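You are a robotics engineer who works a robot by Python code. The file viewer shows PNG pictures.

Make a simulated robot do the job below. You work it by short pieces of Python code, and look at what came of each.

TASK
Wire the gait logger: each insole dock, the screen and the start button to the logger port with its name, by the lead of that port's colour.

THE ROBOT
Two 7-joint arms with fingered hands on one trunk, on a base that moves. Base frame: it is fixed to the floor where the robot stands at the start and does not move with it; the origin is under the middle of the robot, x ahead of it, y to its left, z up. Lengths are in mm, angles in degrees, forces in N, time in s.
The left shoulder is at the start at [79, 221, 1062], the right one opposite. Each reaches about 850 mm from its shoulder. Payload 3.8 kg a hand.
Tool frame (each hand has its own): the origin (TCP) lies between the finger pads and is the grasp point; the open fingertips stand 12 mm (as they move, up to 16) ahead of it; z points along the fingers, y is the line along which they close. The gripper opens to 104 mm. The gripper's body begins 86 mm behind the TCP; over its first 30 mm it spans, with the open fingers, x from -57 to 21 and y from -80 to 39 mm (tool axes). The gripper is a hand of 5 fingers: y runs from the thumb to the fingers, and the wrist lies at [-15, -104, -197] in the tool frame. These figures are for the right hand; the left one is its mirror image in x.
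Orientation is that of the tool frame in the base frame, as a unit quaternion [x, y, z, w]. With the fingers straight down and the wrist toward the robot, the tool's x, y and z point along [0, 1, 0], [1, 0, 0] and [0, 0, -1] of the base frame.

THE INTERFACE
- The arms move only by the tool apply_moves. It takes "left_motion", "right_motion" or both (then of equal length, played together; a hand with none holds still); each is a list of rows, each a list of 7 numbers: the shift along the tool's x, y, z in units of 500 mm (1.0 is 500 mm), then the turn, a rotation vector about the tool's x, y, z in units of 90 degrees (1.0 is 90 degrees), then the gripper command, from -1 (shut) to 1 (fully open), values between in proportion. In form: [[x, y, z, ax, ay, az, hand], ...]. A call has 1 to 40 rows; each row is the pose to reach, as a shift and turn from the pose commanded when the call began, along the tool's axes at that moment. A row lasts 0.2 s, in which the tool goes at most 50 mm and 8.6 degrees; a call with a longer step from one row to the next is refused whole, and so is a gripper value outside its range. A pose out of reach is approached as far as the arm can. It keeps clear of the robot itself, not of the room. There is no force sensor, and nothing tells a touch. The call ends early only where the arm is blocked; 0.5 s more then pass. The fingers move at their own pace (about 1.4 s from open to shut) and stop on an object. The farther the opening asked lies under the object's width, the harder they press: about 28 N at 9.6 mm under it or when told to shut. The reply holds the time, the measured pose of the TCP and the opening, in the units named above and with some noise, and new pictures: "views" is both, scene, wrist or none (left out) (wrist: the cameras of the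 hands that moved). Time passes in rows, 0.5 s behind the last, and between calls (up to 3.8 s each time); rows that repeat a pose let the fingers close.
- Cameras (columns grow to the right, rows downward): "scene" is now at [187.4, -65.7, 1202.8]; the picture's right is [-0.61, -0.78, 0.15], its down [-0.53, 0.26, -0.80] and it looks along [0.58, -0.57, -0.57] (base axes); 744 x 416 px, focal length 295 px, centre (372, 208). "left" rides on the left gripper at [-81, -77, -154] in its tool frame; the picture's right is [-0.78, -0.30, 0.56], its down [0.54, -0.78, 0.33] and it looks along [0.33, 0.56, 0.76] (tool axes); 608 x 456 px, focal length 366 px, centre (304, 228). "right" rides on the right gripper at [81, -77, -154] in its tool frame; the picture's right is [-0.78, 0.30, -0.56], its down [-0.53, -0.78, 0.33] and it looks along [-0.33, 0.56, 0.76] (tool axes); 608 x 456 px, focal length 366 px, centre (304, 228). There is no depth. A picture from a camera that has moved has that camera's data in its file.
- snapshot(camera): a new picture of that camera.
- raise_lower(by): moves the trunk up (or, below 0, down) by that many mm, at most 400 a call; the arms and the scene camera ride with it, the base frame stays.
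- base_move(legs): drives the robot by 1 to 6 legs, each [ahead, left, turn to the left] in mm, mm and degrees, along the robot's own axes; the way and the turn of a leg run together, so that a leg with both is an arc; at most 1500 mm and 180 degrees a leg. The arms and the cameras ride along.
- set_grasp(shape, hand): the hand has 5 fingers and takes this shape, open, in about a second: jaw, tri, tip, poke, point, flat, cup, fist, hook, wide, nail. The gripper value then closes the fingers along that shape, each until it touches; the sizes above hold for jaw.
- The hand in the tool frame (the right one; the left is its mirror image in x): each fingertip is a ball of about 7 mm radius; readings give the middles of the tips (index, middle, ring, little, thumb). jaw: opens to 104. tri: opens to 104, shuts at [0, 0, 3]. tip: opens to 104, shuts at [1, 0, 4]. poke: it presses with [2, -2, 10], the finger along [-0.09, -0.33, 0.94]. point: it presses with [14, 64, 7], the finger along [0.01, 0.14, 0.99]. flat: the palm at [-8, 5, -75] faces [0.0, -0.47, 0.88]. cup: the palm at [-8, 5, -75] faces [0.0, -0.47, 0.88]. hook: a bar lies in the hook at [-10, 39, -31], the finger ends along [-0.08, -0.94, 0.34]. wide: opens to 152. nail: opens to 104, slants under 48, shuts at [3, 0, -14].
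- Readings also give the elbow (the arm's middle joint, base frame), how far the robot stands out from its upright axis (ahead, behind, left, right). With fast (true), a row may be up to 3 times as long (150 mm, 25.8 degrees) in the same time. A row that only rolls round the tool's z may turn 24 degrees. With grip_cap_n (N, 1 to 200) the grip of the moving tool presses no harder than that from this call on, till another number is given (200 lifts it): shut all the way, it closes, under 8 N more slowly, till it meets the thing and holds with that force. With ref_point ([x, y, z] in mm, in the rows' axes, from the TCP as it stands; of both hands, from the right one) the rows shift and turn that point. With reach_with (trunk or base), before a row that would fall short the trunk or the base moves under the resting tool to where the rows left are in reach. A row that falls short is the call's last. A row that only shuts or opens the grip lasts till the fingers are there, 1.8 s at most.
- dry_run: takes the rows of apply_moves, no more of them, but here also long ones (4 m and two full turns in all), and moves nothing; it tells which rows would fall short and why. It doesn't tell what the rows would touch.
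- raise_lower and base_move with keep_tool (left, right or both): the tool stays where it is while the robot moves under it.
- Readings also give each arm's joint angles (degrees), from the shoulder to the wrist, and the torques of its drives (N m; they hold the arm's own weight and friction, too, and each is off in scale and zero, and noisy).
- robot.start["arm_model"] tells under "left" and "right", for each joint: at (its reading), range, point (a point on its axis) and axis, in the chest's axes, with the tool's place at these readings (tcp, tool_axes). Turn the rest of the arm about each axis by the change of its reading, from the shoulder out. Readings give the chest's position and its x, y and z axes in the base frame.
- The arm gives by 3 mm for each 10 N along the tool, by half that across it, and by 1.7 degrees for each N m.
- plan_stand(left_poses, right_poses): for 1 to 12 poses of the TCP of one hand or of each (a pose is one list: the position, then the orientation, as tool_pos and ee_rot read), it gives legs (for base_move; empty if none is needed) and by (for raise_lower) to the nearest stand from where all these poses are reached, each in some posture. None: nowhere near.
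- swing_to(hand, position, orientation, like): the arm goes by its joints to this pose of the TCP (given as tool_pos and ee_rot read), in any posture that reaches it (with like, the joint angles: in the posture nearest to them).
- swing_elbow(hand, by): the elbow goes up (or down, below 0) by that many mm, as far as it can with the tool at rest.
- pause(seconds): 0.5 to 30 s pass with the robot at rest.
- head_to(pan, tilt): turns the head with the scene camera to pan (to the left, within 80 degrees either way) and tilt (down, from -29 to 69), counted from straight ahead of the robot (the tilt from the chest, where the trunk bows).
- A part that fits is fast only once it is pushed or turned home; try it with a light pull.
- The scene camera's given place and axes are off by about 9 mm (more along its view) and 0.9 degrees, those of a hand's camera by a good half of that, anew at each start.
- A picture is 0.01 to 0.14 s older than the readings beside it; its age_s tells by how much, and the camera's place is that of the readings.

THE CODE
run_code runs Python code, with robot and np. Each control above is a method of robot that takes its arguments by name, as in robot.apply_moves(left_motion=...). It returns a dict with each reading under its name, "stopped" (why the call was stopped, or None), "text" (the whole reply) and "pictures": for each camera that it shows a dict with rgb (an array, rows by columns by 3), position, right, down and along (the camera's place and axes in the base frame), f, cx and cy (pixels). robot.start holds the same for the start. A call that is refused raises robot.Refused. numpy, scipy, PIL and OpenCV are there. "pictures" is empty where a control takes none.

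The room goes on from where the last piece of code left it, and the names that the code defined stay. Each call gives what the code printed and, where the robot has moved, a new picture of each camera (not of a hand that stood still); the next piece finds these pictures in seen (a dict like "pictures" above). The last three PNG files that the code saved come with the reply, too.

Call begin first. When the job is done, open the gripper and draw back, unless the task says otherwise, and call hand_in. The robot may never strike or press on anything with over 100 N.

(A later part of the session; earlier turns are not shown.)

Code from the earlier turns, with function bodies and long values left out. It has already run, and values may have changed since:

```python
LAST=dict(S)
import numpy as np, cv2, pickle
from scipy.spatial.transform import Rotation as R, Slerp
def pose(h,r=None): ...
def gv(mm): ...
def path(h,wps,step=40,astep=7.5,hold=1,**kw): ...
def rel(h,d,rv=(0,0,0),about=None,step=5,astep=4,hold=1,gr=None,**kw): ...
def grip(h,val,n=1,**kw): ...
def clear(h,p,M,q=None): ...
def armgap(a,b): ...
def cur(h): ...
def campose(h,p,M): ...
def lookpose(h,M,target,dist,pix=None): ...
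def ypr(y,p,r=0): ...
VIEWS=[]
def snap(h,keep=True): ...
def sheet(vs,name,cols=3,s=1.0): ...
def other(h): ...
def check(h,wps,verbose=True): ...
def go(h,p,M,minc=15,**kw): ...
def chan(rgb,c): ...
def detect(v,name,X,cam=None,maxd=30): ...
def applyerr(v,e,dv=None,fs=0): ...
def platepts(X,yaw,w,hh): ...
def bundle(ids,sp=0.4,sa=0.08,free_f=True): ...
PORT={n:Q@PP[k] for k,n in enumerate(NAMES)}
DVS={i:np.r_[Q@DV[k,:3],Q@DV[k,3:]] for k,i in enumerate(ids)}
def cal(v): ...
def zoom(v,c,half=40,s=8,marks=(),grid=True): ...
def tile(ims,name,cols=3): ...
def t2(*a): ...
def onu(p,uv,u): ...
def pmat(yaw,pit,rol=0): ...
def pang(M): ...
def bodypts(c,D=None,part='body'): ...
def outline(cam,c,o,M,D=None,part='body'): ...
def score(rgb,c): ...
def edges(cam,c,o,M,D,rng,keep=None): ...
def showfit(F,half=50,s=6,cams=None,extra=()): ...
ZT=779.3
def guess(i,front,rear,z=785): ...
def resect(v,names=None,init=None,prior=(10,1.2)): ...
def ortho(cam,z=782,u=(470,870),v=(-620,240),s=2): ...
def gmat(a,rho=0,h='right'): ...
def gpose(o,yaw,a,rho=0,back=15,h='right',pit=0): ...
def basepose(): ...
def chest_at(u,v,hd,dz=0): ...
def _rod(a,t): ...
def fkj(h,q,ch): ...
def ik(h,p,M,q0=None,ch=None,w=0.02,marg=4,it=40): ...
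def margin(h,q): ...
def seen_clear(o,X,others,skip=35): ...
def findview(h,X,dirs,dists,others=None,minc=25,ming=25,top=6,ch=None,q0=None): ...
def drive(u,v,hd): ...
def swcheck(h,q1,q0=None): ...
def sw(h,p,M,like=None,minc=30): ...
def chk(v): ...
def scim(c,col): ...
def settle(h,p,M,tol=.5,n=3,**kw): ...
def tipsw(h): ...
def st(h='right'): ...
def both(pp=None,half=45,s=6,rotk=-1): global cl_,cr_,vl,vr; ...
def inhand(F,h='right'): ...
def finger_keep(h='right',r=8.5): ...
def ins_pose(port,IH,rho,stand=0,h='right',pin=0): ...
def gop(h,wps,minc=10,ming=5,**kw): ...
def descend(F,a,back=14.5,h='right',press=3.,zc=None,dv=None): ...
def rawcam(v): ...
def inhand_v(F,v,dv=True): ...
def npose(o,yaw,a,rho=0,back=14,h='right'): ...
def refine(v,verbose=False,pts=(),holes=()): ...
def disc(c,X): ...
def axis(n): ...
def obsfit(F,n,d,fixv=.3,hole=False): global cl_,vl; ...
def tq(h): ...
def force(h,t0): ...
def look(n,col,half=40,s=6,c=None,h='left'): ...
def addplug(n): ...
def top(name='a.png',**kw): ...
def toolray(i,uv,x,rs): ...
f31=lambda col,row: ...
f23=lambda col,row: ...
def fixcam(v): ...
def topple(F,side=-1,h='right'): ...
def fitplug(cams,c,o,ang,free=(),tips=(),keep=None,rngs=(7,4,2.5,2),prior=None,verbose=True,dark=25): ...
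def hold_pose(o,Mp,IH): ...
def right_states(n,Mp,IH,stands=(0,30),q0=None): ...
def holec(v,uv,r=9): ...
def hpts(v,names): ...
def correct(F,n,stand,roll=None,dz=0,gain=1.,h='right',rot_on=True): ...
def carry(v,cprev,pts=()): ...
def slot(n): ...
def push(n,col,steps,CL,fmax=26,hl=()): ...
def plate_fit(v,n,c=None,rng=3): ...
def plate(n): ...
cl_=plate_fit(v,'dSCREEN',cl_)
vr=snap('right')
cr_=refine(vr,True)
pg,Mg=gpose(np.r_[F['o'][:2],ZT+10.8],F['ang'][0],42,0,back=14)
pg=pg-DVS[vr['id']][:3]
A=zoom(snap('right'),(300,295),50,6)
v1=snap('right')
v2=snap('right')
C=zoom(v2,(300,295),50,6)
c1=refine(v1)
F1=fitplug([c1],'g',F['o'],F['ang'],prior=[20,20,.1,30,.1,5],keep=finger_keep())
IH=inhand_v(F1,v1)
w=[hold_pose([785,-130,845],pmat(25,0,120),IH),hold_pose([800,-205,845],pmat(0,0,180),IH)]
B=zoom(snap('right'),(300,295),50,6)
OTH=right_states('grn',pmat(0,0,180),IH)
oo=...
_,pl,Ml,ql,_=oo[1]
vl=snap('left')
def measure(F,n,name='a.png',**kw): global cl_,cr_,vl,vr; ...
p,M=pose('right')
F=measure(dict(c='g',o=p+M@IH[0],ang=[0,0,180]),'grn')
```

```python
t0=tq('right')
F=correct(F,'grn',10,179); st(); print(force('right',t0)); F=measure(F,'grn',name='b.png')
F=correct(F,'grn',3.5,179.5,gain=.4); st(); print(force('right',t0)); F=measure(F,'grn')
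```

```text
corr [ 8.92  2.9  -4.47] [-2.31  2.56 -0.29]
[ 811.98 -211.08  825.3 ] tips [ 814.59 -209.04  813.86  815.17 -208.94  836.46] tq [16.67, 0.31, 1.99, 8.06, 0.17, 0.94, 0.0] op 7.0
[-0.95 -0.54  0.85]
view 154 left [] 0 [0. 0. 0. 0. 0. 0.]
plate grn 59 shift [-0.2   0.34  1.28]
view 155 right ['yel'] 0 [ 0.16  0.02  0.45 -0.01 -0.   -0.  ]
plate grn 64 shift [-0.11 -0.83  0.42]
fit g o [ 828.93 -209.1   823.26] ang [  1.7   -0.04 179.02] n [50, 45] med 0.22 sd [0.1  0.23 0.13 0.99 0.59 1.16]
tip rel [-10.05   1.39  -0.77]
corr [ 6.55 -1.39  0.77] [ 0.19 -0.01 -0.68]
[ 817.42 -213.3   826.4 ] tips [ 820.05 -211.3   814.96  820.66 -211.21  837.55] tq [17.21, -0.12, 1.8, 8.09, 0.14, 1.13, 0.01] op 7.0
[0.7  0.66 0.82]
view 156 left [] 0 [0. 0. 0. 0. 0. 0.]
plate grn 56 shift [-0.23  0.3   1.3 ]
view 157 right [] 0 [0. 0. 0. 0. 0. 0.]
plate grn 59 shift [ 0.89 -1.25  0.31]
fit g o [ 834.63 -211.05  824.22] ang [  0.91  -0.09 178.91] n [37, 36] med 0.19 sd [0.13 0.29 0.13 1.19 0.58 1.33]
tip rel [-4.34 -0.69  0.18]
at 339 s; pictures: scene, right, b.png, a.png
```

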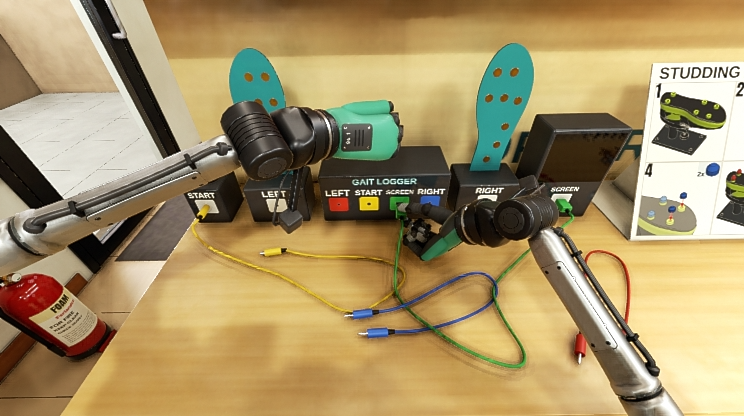

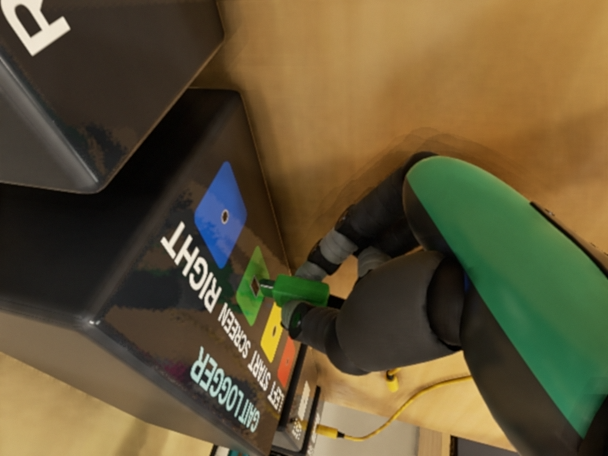

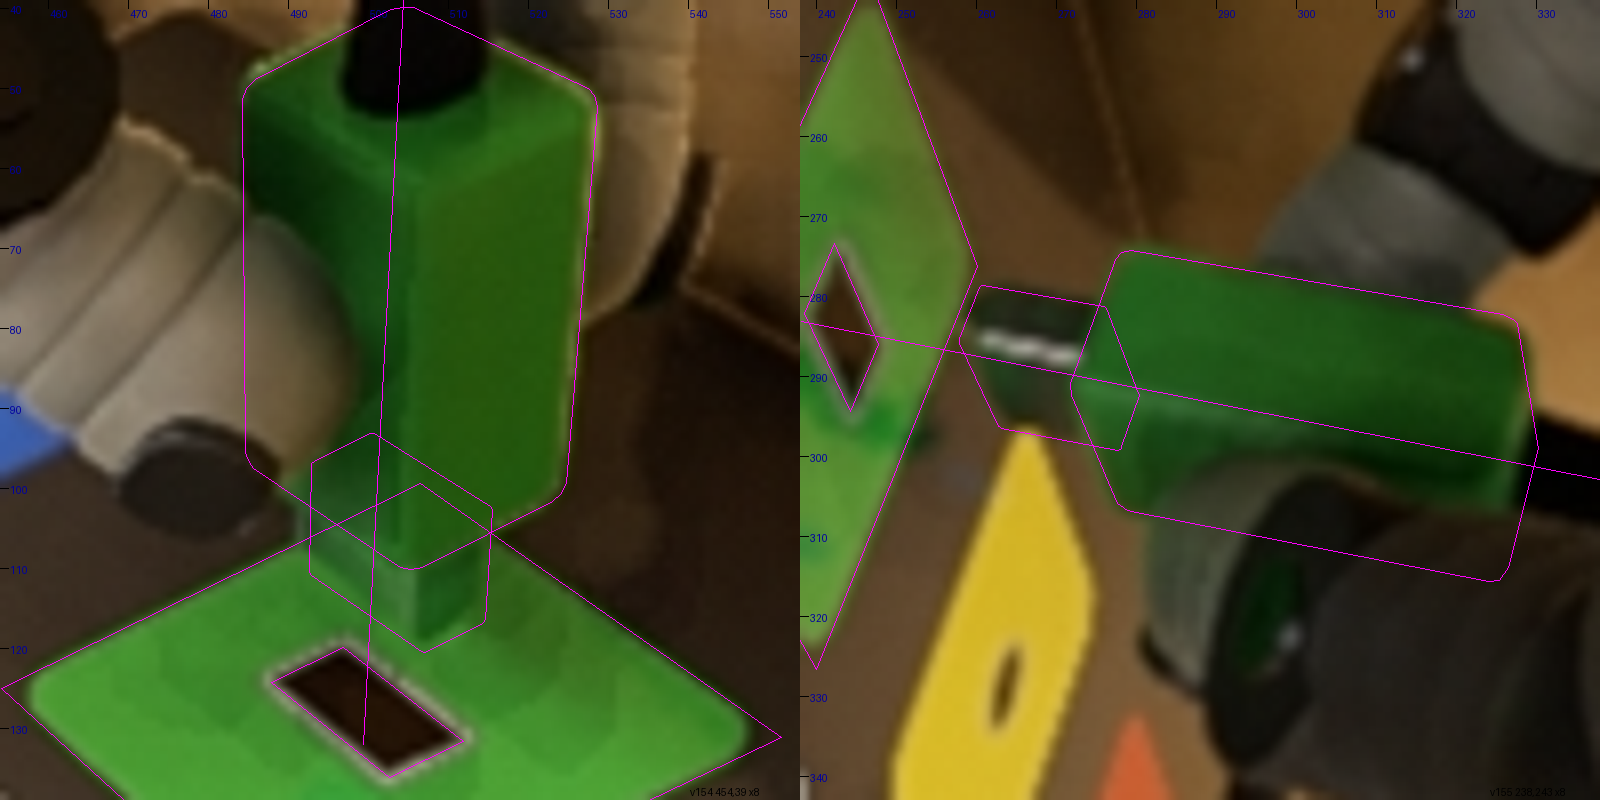

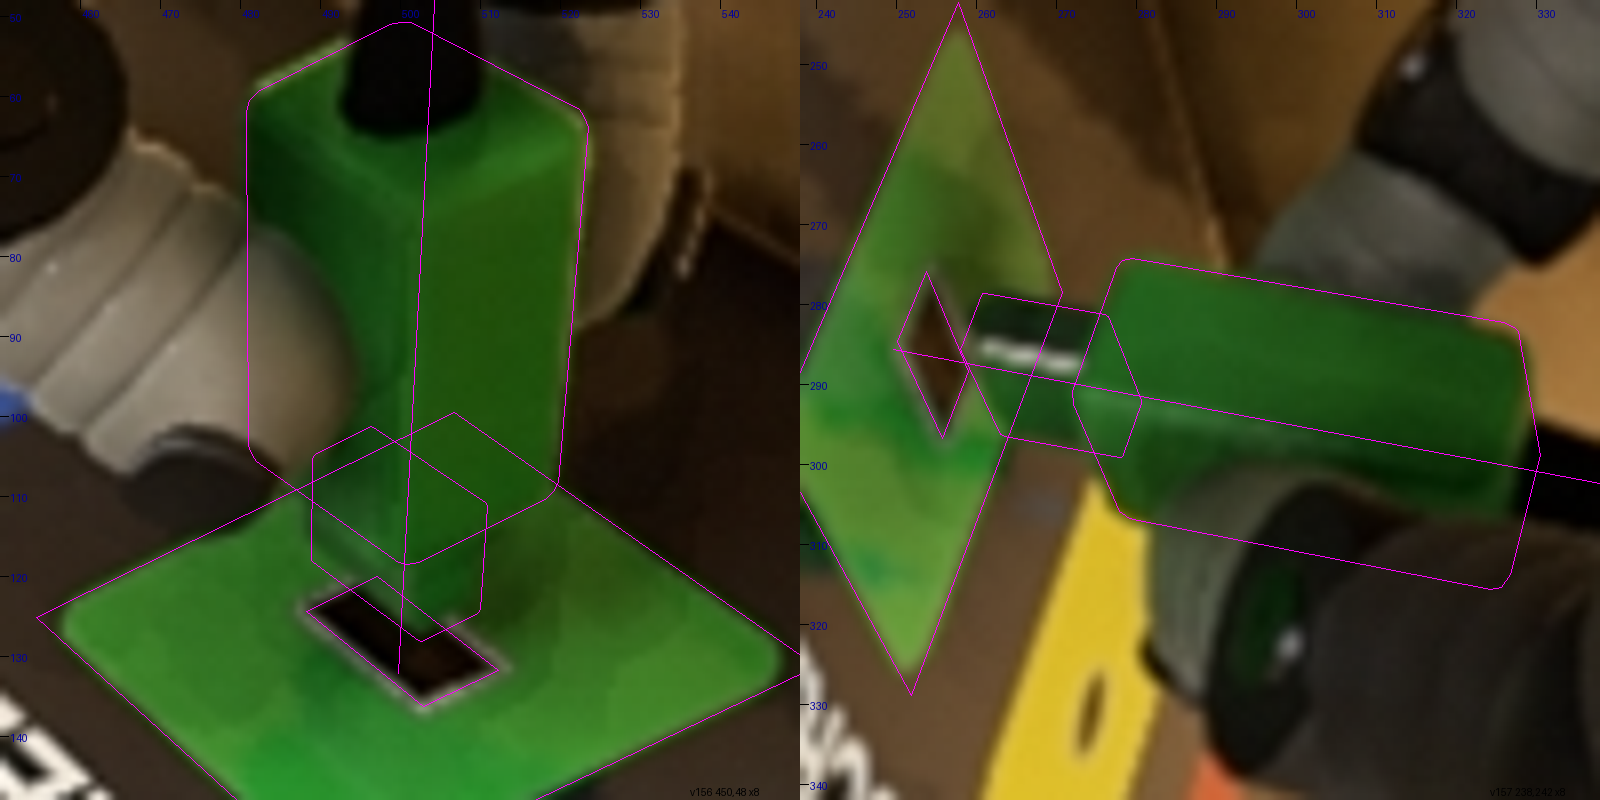

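```python
CL0=dict(cl_)
def push(n,col,steps,fmax=26):
    global PUSHED
    ims=[];ims2=[];fp=force('right',t0)[0]
    for d in steps:
        d=[d,0,0] if np.isscalar(d) else d
        rel('right',d,step=2); PUSHED=PUSHED+np.array(d); f=force('right',t0); print(d,pose('right')[0],'F',f,LAST['right_opening'])
        v=snap('left'); c=plate_fit(v,n,carry(v,CL0)); uv=outline(c,col,PORT[n],np.eye(3))[1]
        ims.append(zoom(c,PORT[n]-[10,0,0],48,5,[np.vstack([uv,uv[:1]])])); ims2.append(zoom(snap('right'),(300,290),48,5))
        if f[0]>fmax or (fp>7 and f[0]<fp-1): break
        fp=f[0]
    tile(ims+ims2,'a.png',len(ims))
t0=tq('right'); PUSHED=np.zeros(3); grip('right',-1,n=1,grip_cap_n=24)
push('grn','g',[[5,.6,0],[3,0,.6],[3,0,.7],[3,0,.7]])
```

```text
[5, 0.6, 0] [ 823.13 -212.36  826.3 ] F [ 3.71  0.45 -0.38] 7.1
plate grn 48 shift [-0.51  0.23  0.39]
[3, 0, 0.6] [ 824.   -211.52  827.5 ] F [ 6.3  -0.43  1.06] 6.1
plate grn 47 shift [-0.79  0.14  0.35]
[3, 0, 0.7] [ 824.52 -210.28  825.8 ] F [12.71  0.47  1.35] 6.1
plate grn 46 shift [-0.83  0.1   0.5 ]
[3, 0, 0.7] [ 824.98 -211.28  827.1 ] F [19.05  1.32  2.34] 6.1
plate grn 46 shift [-0.96 -0.11  0.72]
at 343 s; pictures: scene, right, a.png
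```

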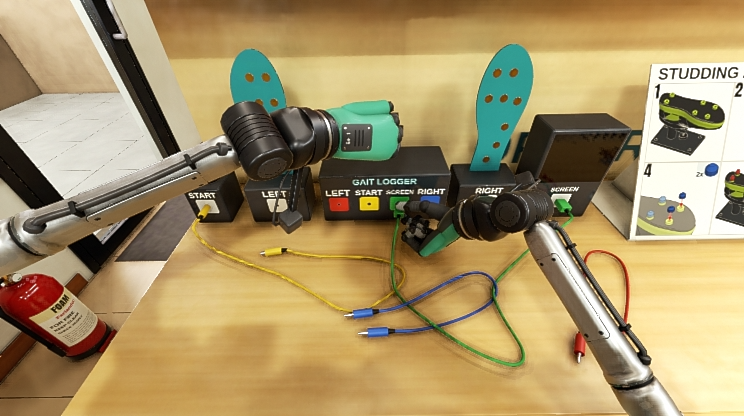

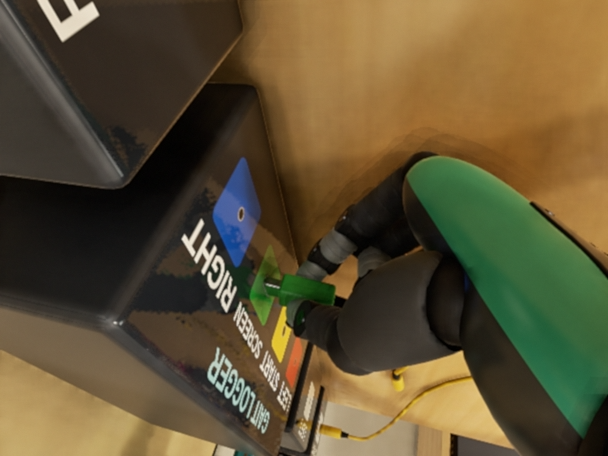

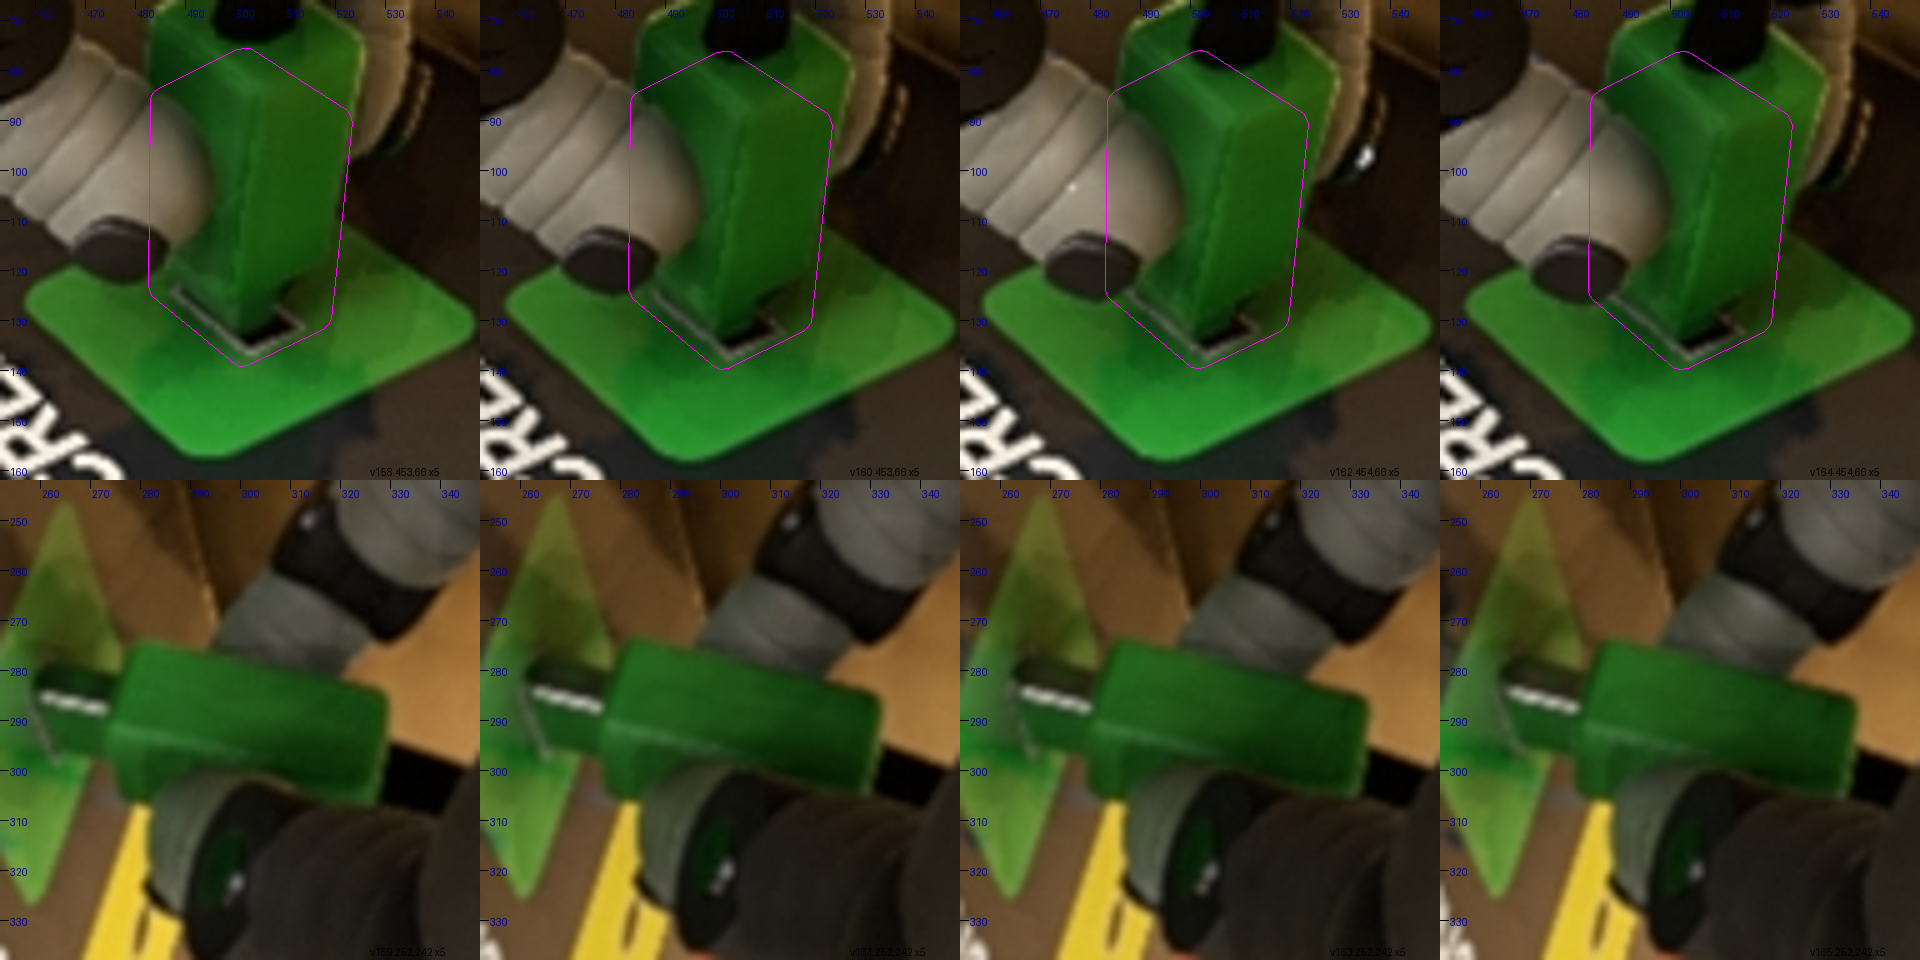

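```python
rel('right',[-12,0,-2],step=3); PUSHED=PUSHED+[-12,0,-2]; print(pose('right')[0],force('right',t0))
c1=plate_fit(VIEWS[158],'grn',carry(VIEWS[158],CL0)); c2=plate_fit(VIEWS[159],'grn')
G=fitplug([c1,c2],'g',PORT['grn']-[9,0,0],[0,0,179],keep=None,rngs=(3,2,1.5)); print(G['tip']-PORT['grn'])
ims=[zoom(c1,PORT['grn'],24,16),zoom(c2,PORT['grn'],24,16)]
F['o']=PORT['grn']-[11.5,0,0]; F=measure(F,'grn')
tile(ims+[zoom(cl_,PORT['grn'],24,16),zoom(cr_,PORT['grn'],24,16)],'b.png',2)
```

```text
[ 820.64 -213.13  825.6 ] [ 0.19 -0.35 -0.17]
plate grn 48 shift [-0.51  0.23  0.39]
plate grn 52 shift [ 0.37 -0.54  0.52]
fit g o [ 839.31 -210.69  824.32] ang [ -1.72   0.03 179.3 ] n [46, 60] med 0.28 sd [0.12 0.32 0.17 0.93 0.6  1.02]
[ 0.33 -0.74  0.3 ]
view 166 left [] 0 [0. 0. 0. 0. 0. 0.]
plate grn 50 shift [-1.48 -0.41  0.61]
view 167 right ['red'] 0 [ 0.28 -0.57 -1.25 -0.04 -0.01 -0.01]
plate grn 51 shift [ 0.09 -0.09  1.27]
fit g o [ 838.25 -212.39  821.86] ang [ -4.03  -9.87 185.1 ] n [28, 42] med 0.16 sd [0.11 0.43 0.2  1.33 0.75 1.64]
tip rel [-0.87 -2.79 -3.71]
at 344 s; pictures: scene, right, a.png, b.png
```

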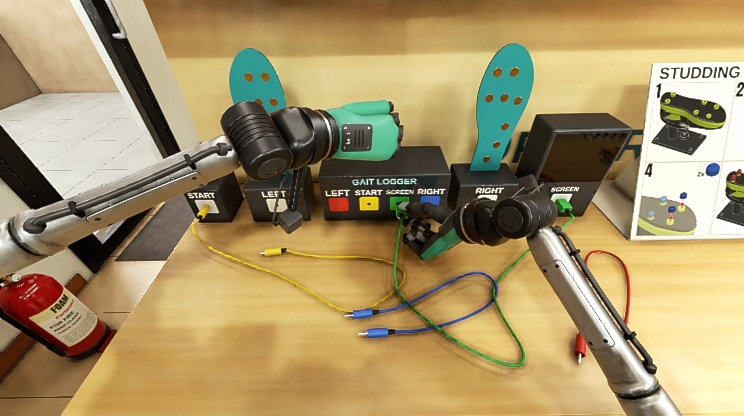

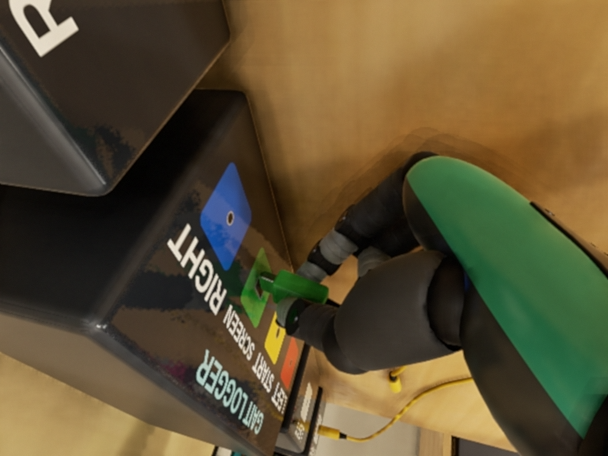

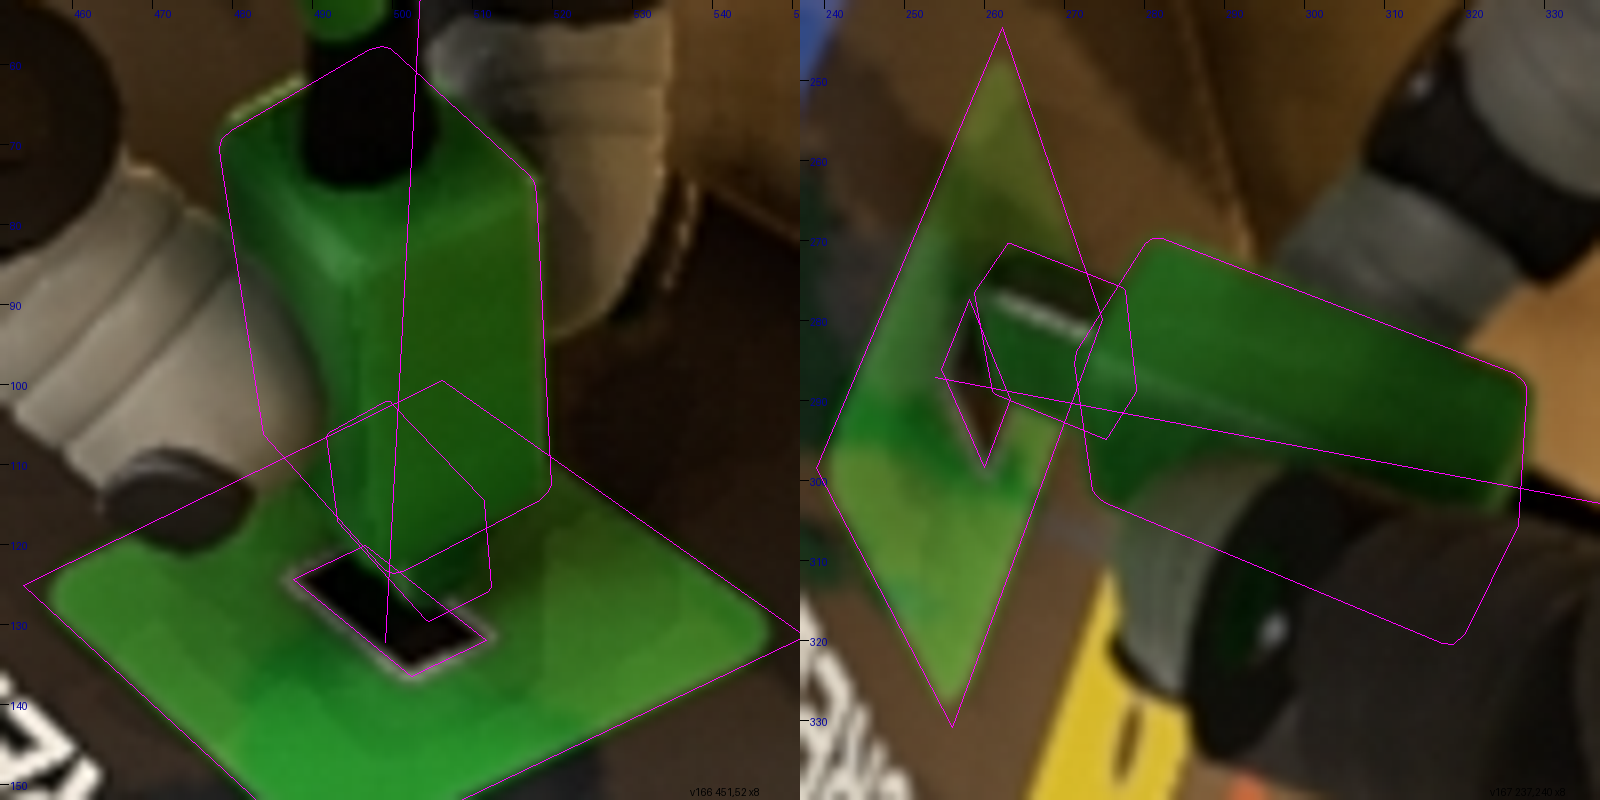

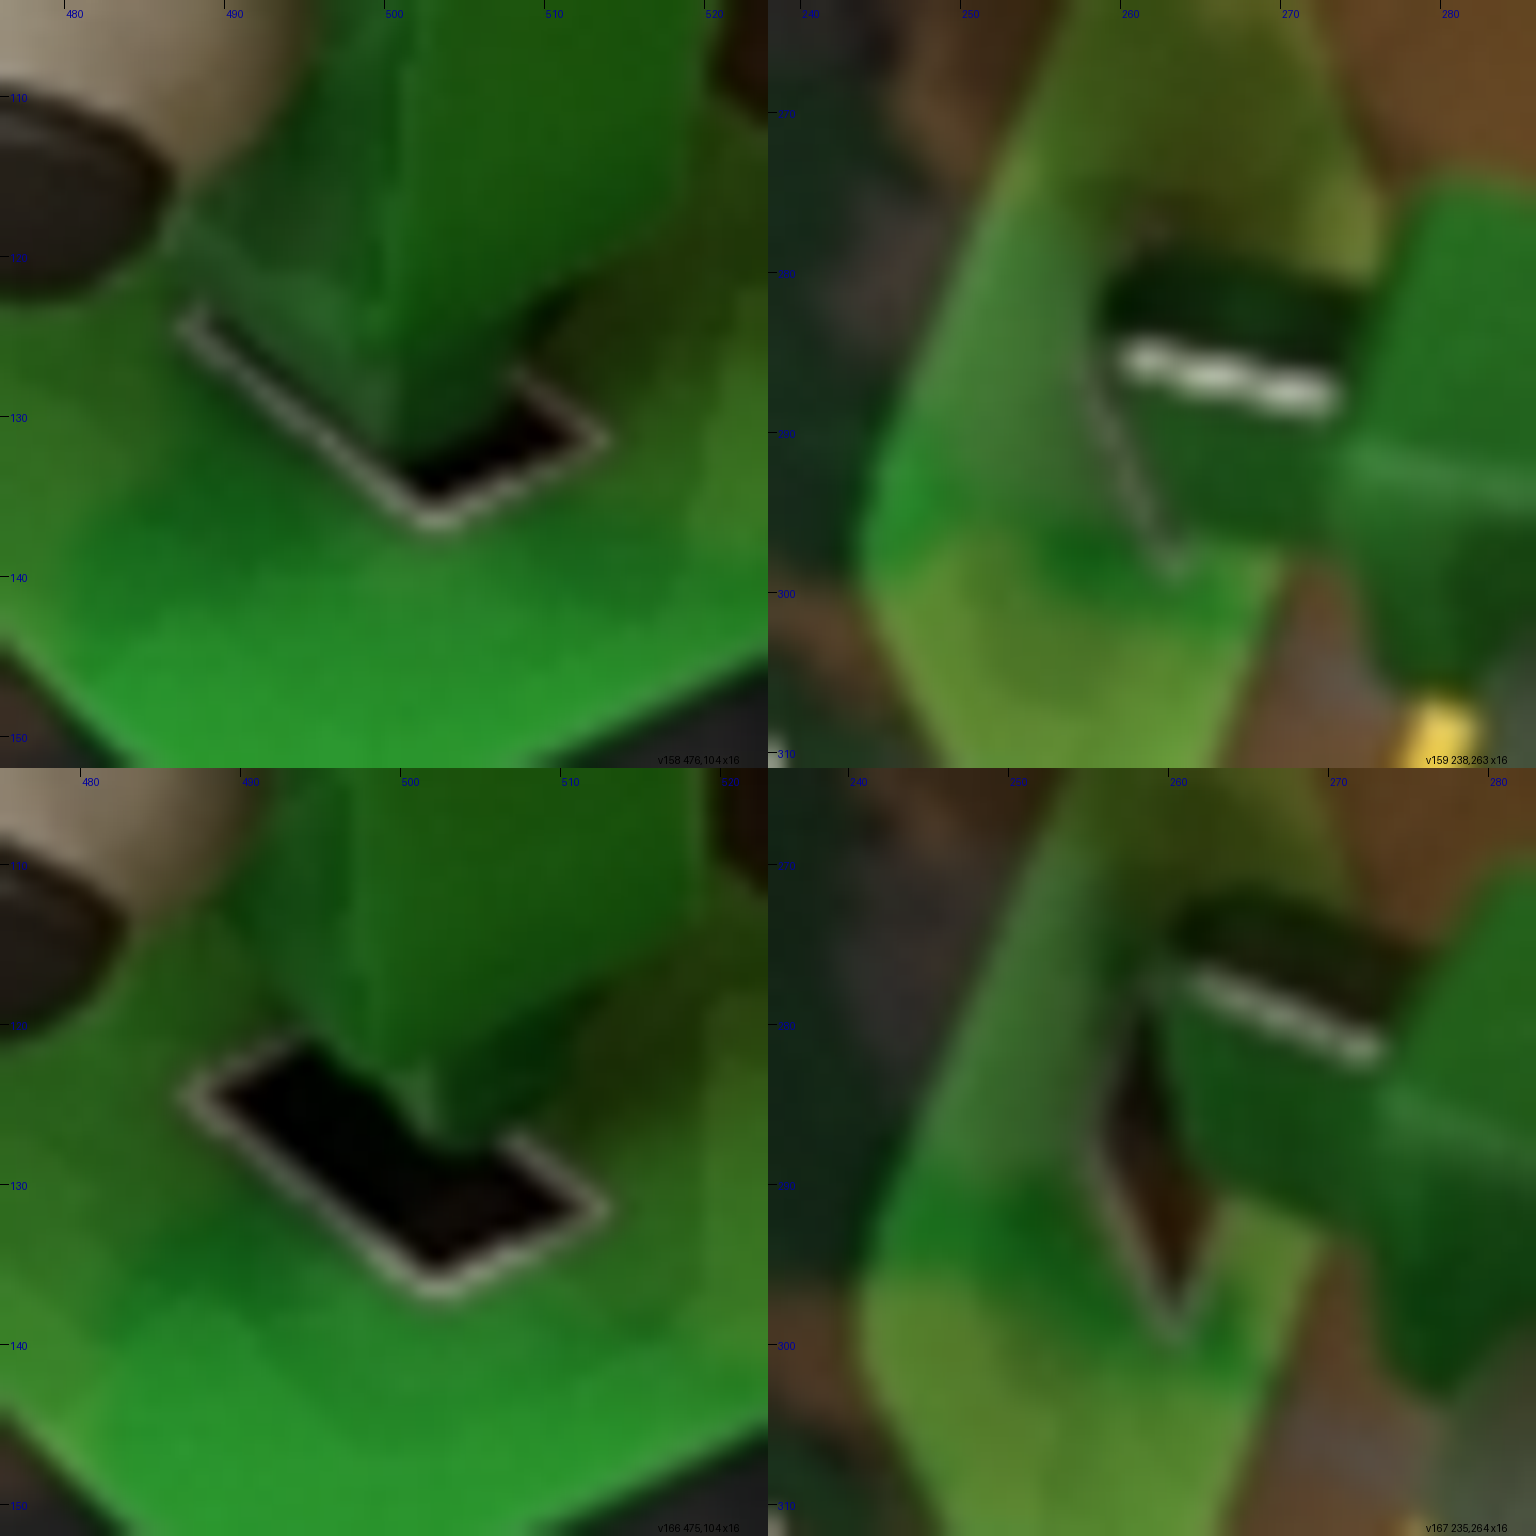

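```python
def correct(F,n,stand,roll=None,dz=0,dv=0,gain=1.,h='right',pit=0):
    if F['c']=='g': Q=pmat(0,pit,roll)@F['M'].T
    else: Q=R.align_vectors([pmat(0,pit)[:,0]],[F['M'][:,0]])[0].as_matrix()
    rv=np.degrees(R.from_matrix(Q).as_rotvec())*gain; d=PORT[n]+[-stand,dv,dz]-F['tip']; print('corr',d,rv)
    rel(h,d,rv,about=F['tip'],step=3,astep=2)
    Q=R.from_rotvec(np.radians(rv)).as_matrix(); G=dict(F); G['M']=Q@F['M']; G['ang']=pang(G['M']); G['tip']=F['tip']+d; G['o']=G['tip']-G['M'][:,0]*F['D']['pin']
    if F['c']!='g': G['ang'][2]=0
    return G
rel('right',[-6,0,0],step=3); F['o']=F['o']-[6,0,0]; F['tip']=F['tip']-[6,0,0]
F=correct(F,'grn',14,180,pit=-5); st(); print(force('right',t0),LAST['right_fingertips']); F=measure(F,'grn')
p,M=pose('right'); print('lowest knuckle z',[(p+M@np.array(x))[2]-10-ZT for x in([8,31.6,-80],[6,28.5,-33],[-44,22,-45],[-42,20,-80])])
```

```text
corr [-7.13  2.79  3.71] [-5.22 -4.69  4.68]
[ 805.47 -211.57  828.  ] tips [ 809.12 -209.89  817.45  808.95 -209.19  838.91] tq [15.83, 0.4, 1.86, 8.03, 0.1, 1.17, -0.07] op 6.2
[-0.71 -0.67 -0.44] [[0.7, 10.5, 4.1], [-7.8, -1.6, -59.3], [-24.6, -3.7, -65.7], [-37.2, -4.5, -71.1], [2.4, -10.9, 3.5]]
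view 168 left [] 0 [0. 0. 0. 0. 0. 0.]
plate grn 61 shift [-1.78 -0.12  0.8 ]
view 169 right ['red', 'yel'] 0 [-1.02  0.8   0.15 -0.17  0.    0.03]
plate grn 64 shift [-0.16 -0.94  0.43]
fit g o [ 823.42 -208.77  826.39] ang [  3.1   -0.74 177.49] n [53, 45] med 0.27 sd [0.1  0.27 0.13 1.15 0.61 1.45]
tip rel [-15.56   1.94   2.25]
lowest knuckle z [np.float64(12.005066913484029), np.float64(12.612887030209095), np.float64(14.366410120833393), np.float64(18.247109311514578)]
at 347 s; pictures: scene, right, a.png
```

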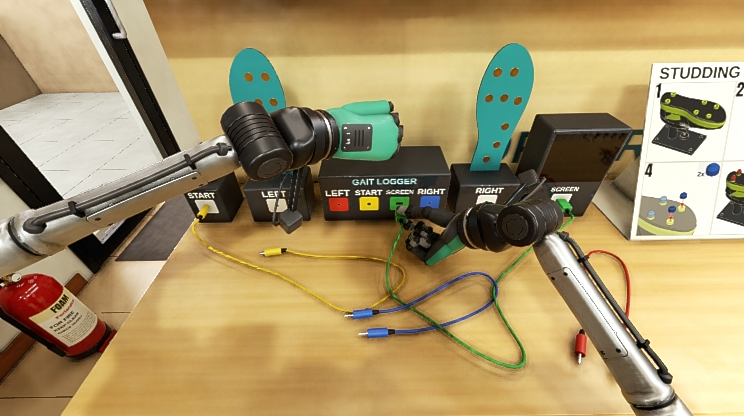

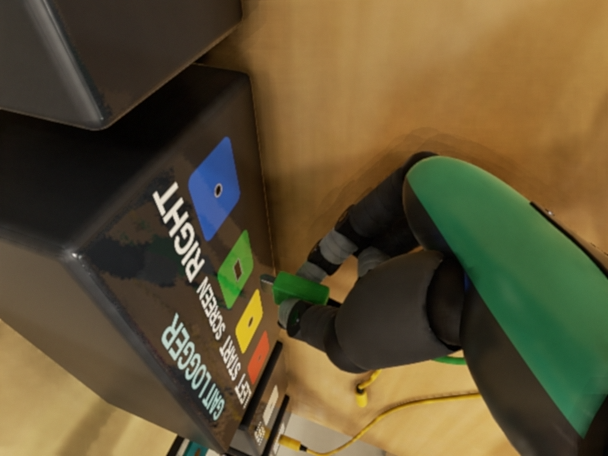

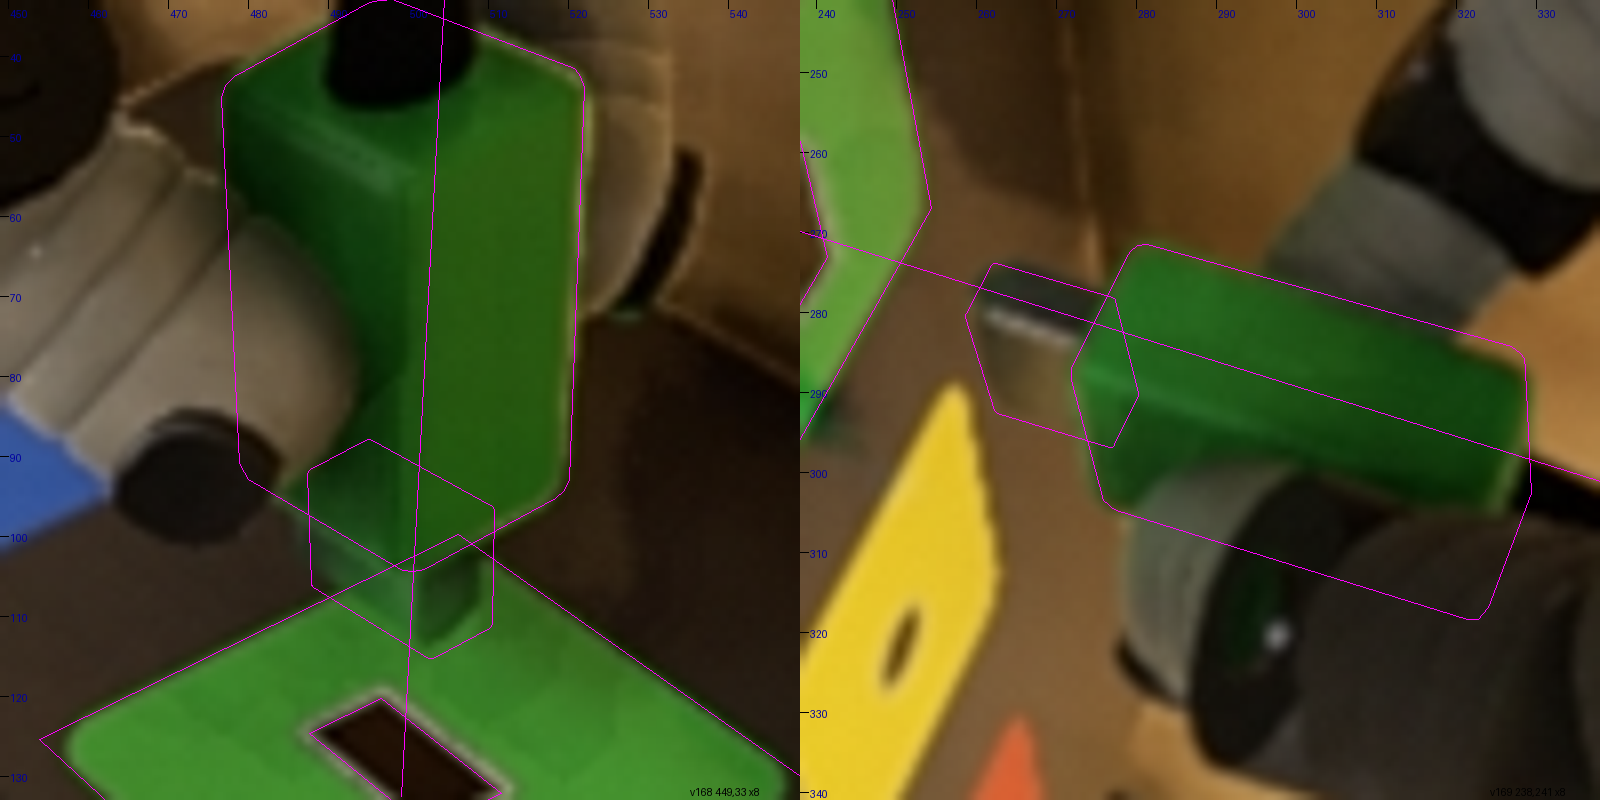

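```python
F=correct(F,'grn',7,180,dv=.85,dz=-.4,gain=.7); st(); F=measure(F,'grn',name='b.png')
F=correct(F,'grn',2,180,dv=.85,dz=-.4,gain=0); st(); F=measure(F,'grn')
def tipzoom(n,half=24,s=16,name='b.png',marks=()): tile([zoom(c,PORT[n]-[2,0,0],half,s,marks) for c in(cl_,cr_)],name,2)
def guides(n): return [np.array([PORT[n]+[0,a,b],PORT[n]+[-9,a,b]]) for a in(-6,6) for b in(-2.25,2.25)]
tipzoom('grn',marks=guides('grn'))
```

```text
corr [ 8.56 -1.09 -2.65] [ 1.77 -0.47 -2.18]
[ 815.31 -210.02  824.6 ] tips [ 819.1  -208.19  814.12  816.16 -206.45  835.72] tq [16.24, 1.12, 2.08, 8.2, 0.13, 1.04, -0.01] op 6.1
view 170 left [] 0 [0. 0. 0. 0. 0. 0.]
plate grn 57 shift [-1.61 -0.24  0.79]
view 171 right ['dLEFT', 'red', 'yel'] 0 [ 0.49 -1.57 -0.25 -0.05 -0.01  0.21]
plate grn 60 shift [-0.07 -0.53  0.37]
fit g o [ 832.35 -208.96  824.74] ang [ -0.12   4.99 173.83] n [43, 49] med 0.29 sd [0.11 0.22 0.14 0.7  0.52 1.17]
tip rel [-6.66  1.24  1.5 ]
corr [ 4.66 -0.39 -1.9 ] [0. 0. 0.]
[ 819.4  -212.29  822.6 ] tips [ 823.19 -210.49  812.12  820.26 -208.71  833.71] tq [16.67, 0.09, 1.97, 7.65, 0.15, 1.13, -0.07] op 6.1
view 172 left [] 0 [0. 0. 0. 0. 0. 0.]
plate grn 51 shift [-1.58 -0.33  0.58]
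view 173 right ['red'] 0 [ 0.43 -0.67 -1.26 -0.04 -0.   -0.01]
plate grn 58 shift [ 0.12 -0.6   1.48]
fit g o [ 836.91 -210.24  822.5 ] ang [ -0.23   4.78 174.11] n [35, 42] med 0.23 sd [0.12 0.31 0.18 0.91 0.67 1.26]
tip rel [-2.09 -0.06 -0.77]
at 349 s; pictures: scene, right, a.png, b.png
```

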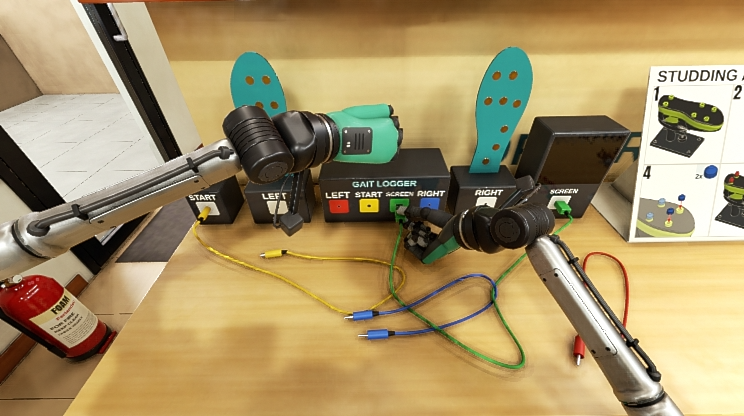

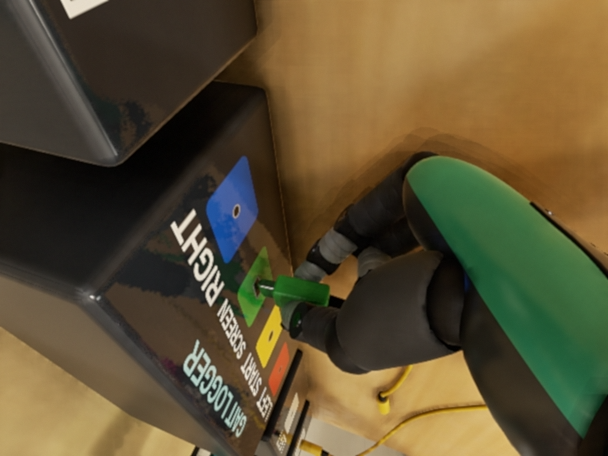

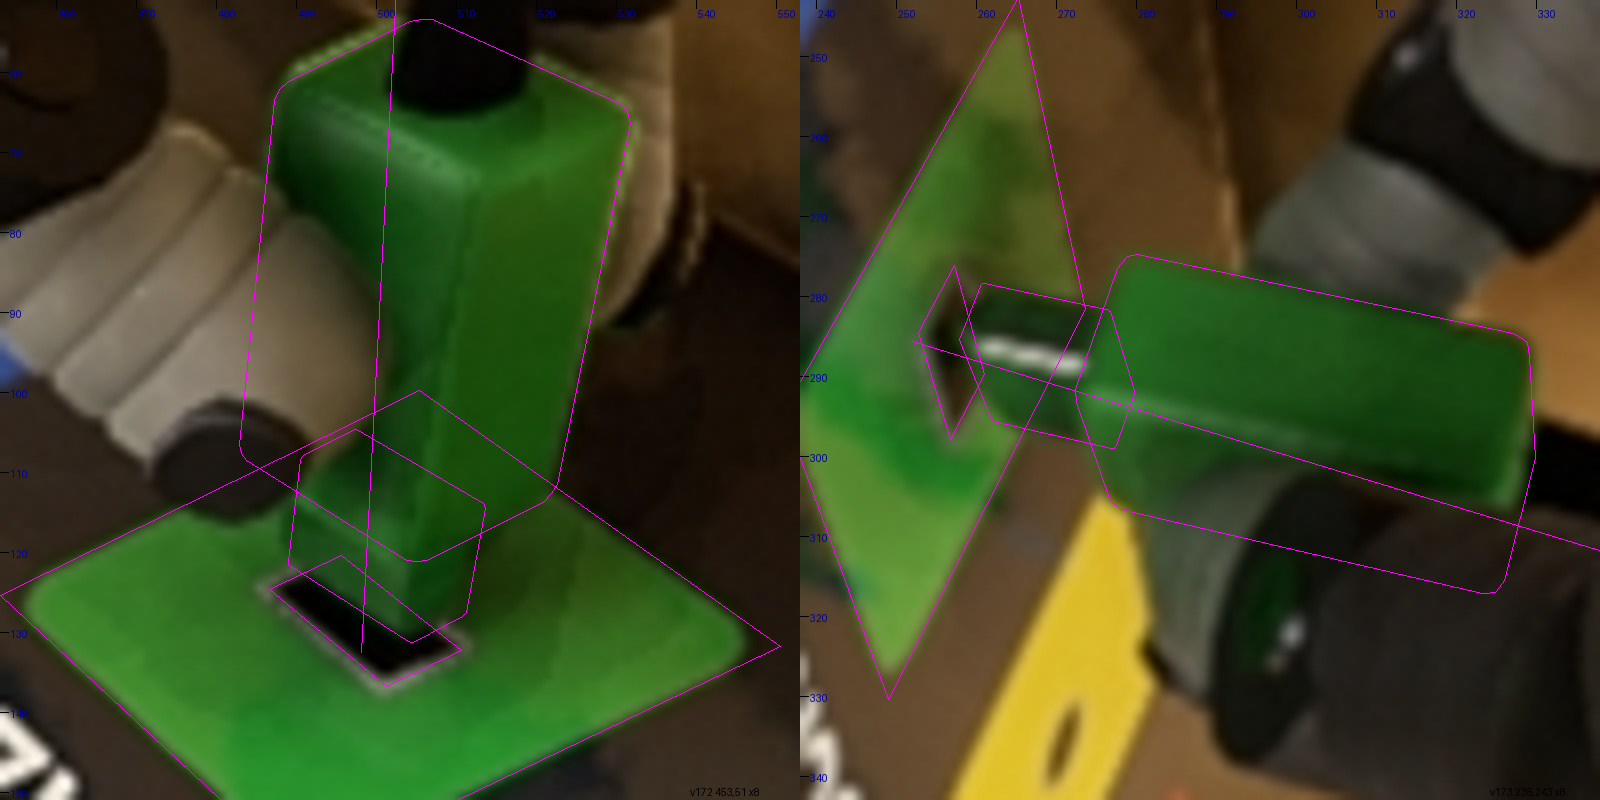

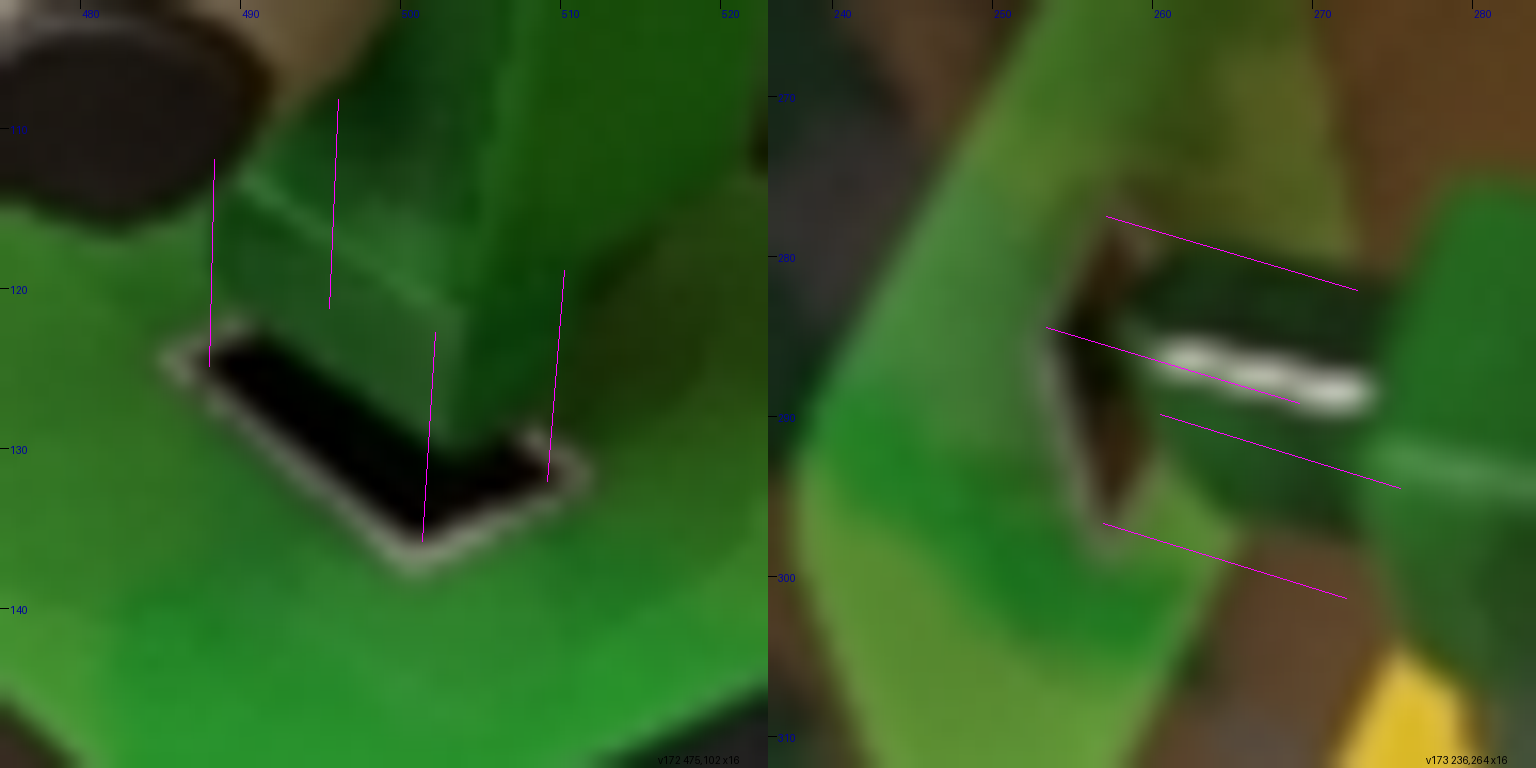

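```python
rel('right',[-.5,.8,.35],[4.5,3,0],about=F['tip'],step=2,astep=1.5); st(); print(force('right',t0))
F['ang']=np.array([0,2,178.5]); F=measure(F,'grn'); tipzoom('grn',marks=guides('grn'))
```

```text
[ 819.48 -211.94  825.1 ] tips [ 822.75 -209.29  814.62  822.05 -211.04  835.82] tq [16.39, 0.08, 2.16, 7.89, 0.3, 0.98, -0.01] op 6.1
[-1.62 -1.12 -0.03]
view 174 left [] 0 [0. 0. 0. 0. 0. 0.]
plate grn 50 shift [-1.51 -0.32  0.64]
view 175 right [] 0 [0. 0. 0. 0. 0. 0.]
plate grn 59 shift [ 0.65 -1.73 -0.59]
fit g o [ 836.26 -210.05  823.43] ang [ -0.39   1.12 178.54] n [38, 40] med 0.25 sd [0.12 0.25 0.13 0.85 0.54 1.1 ]
tip rel [-2.71  0.11 -0.42]
at 350 s; pictures: scene, right, a.png, b.png
```

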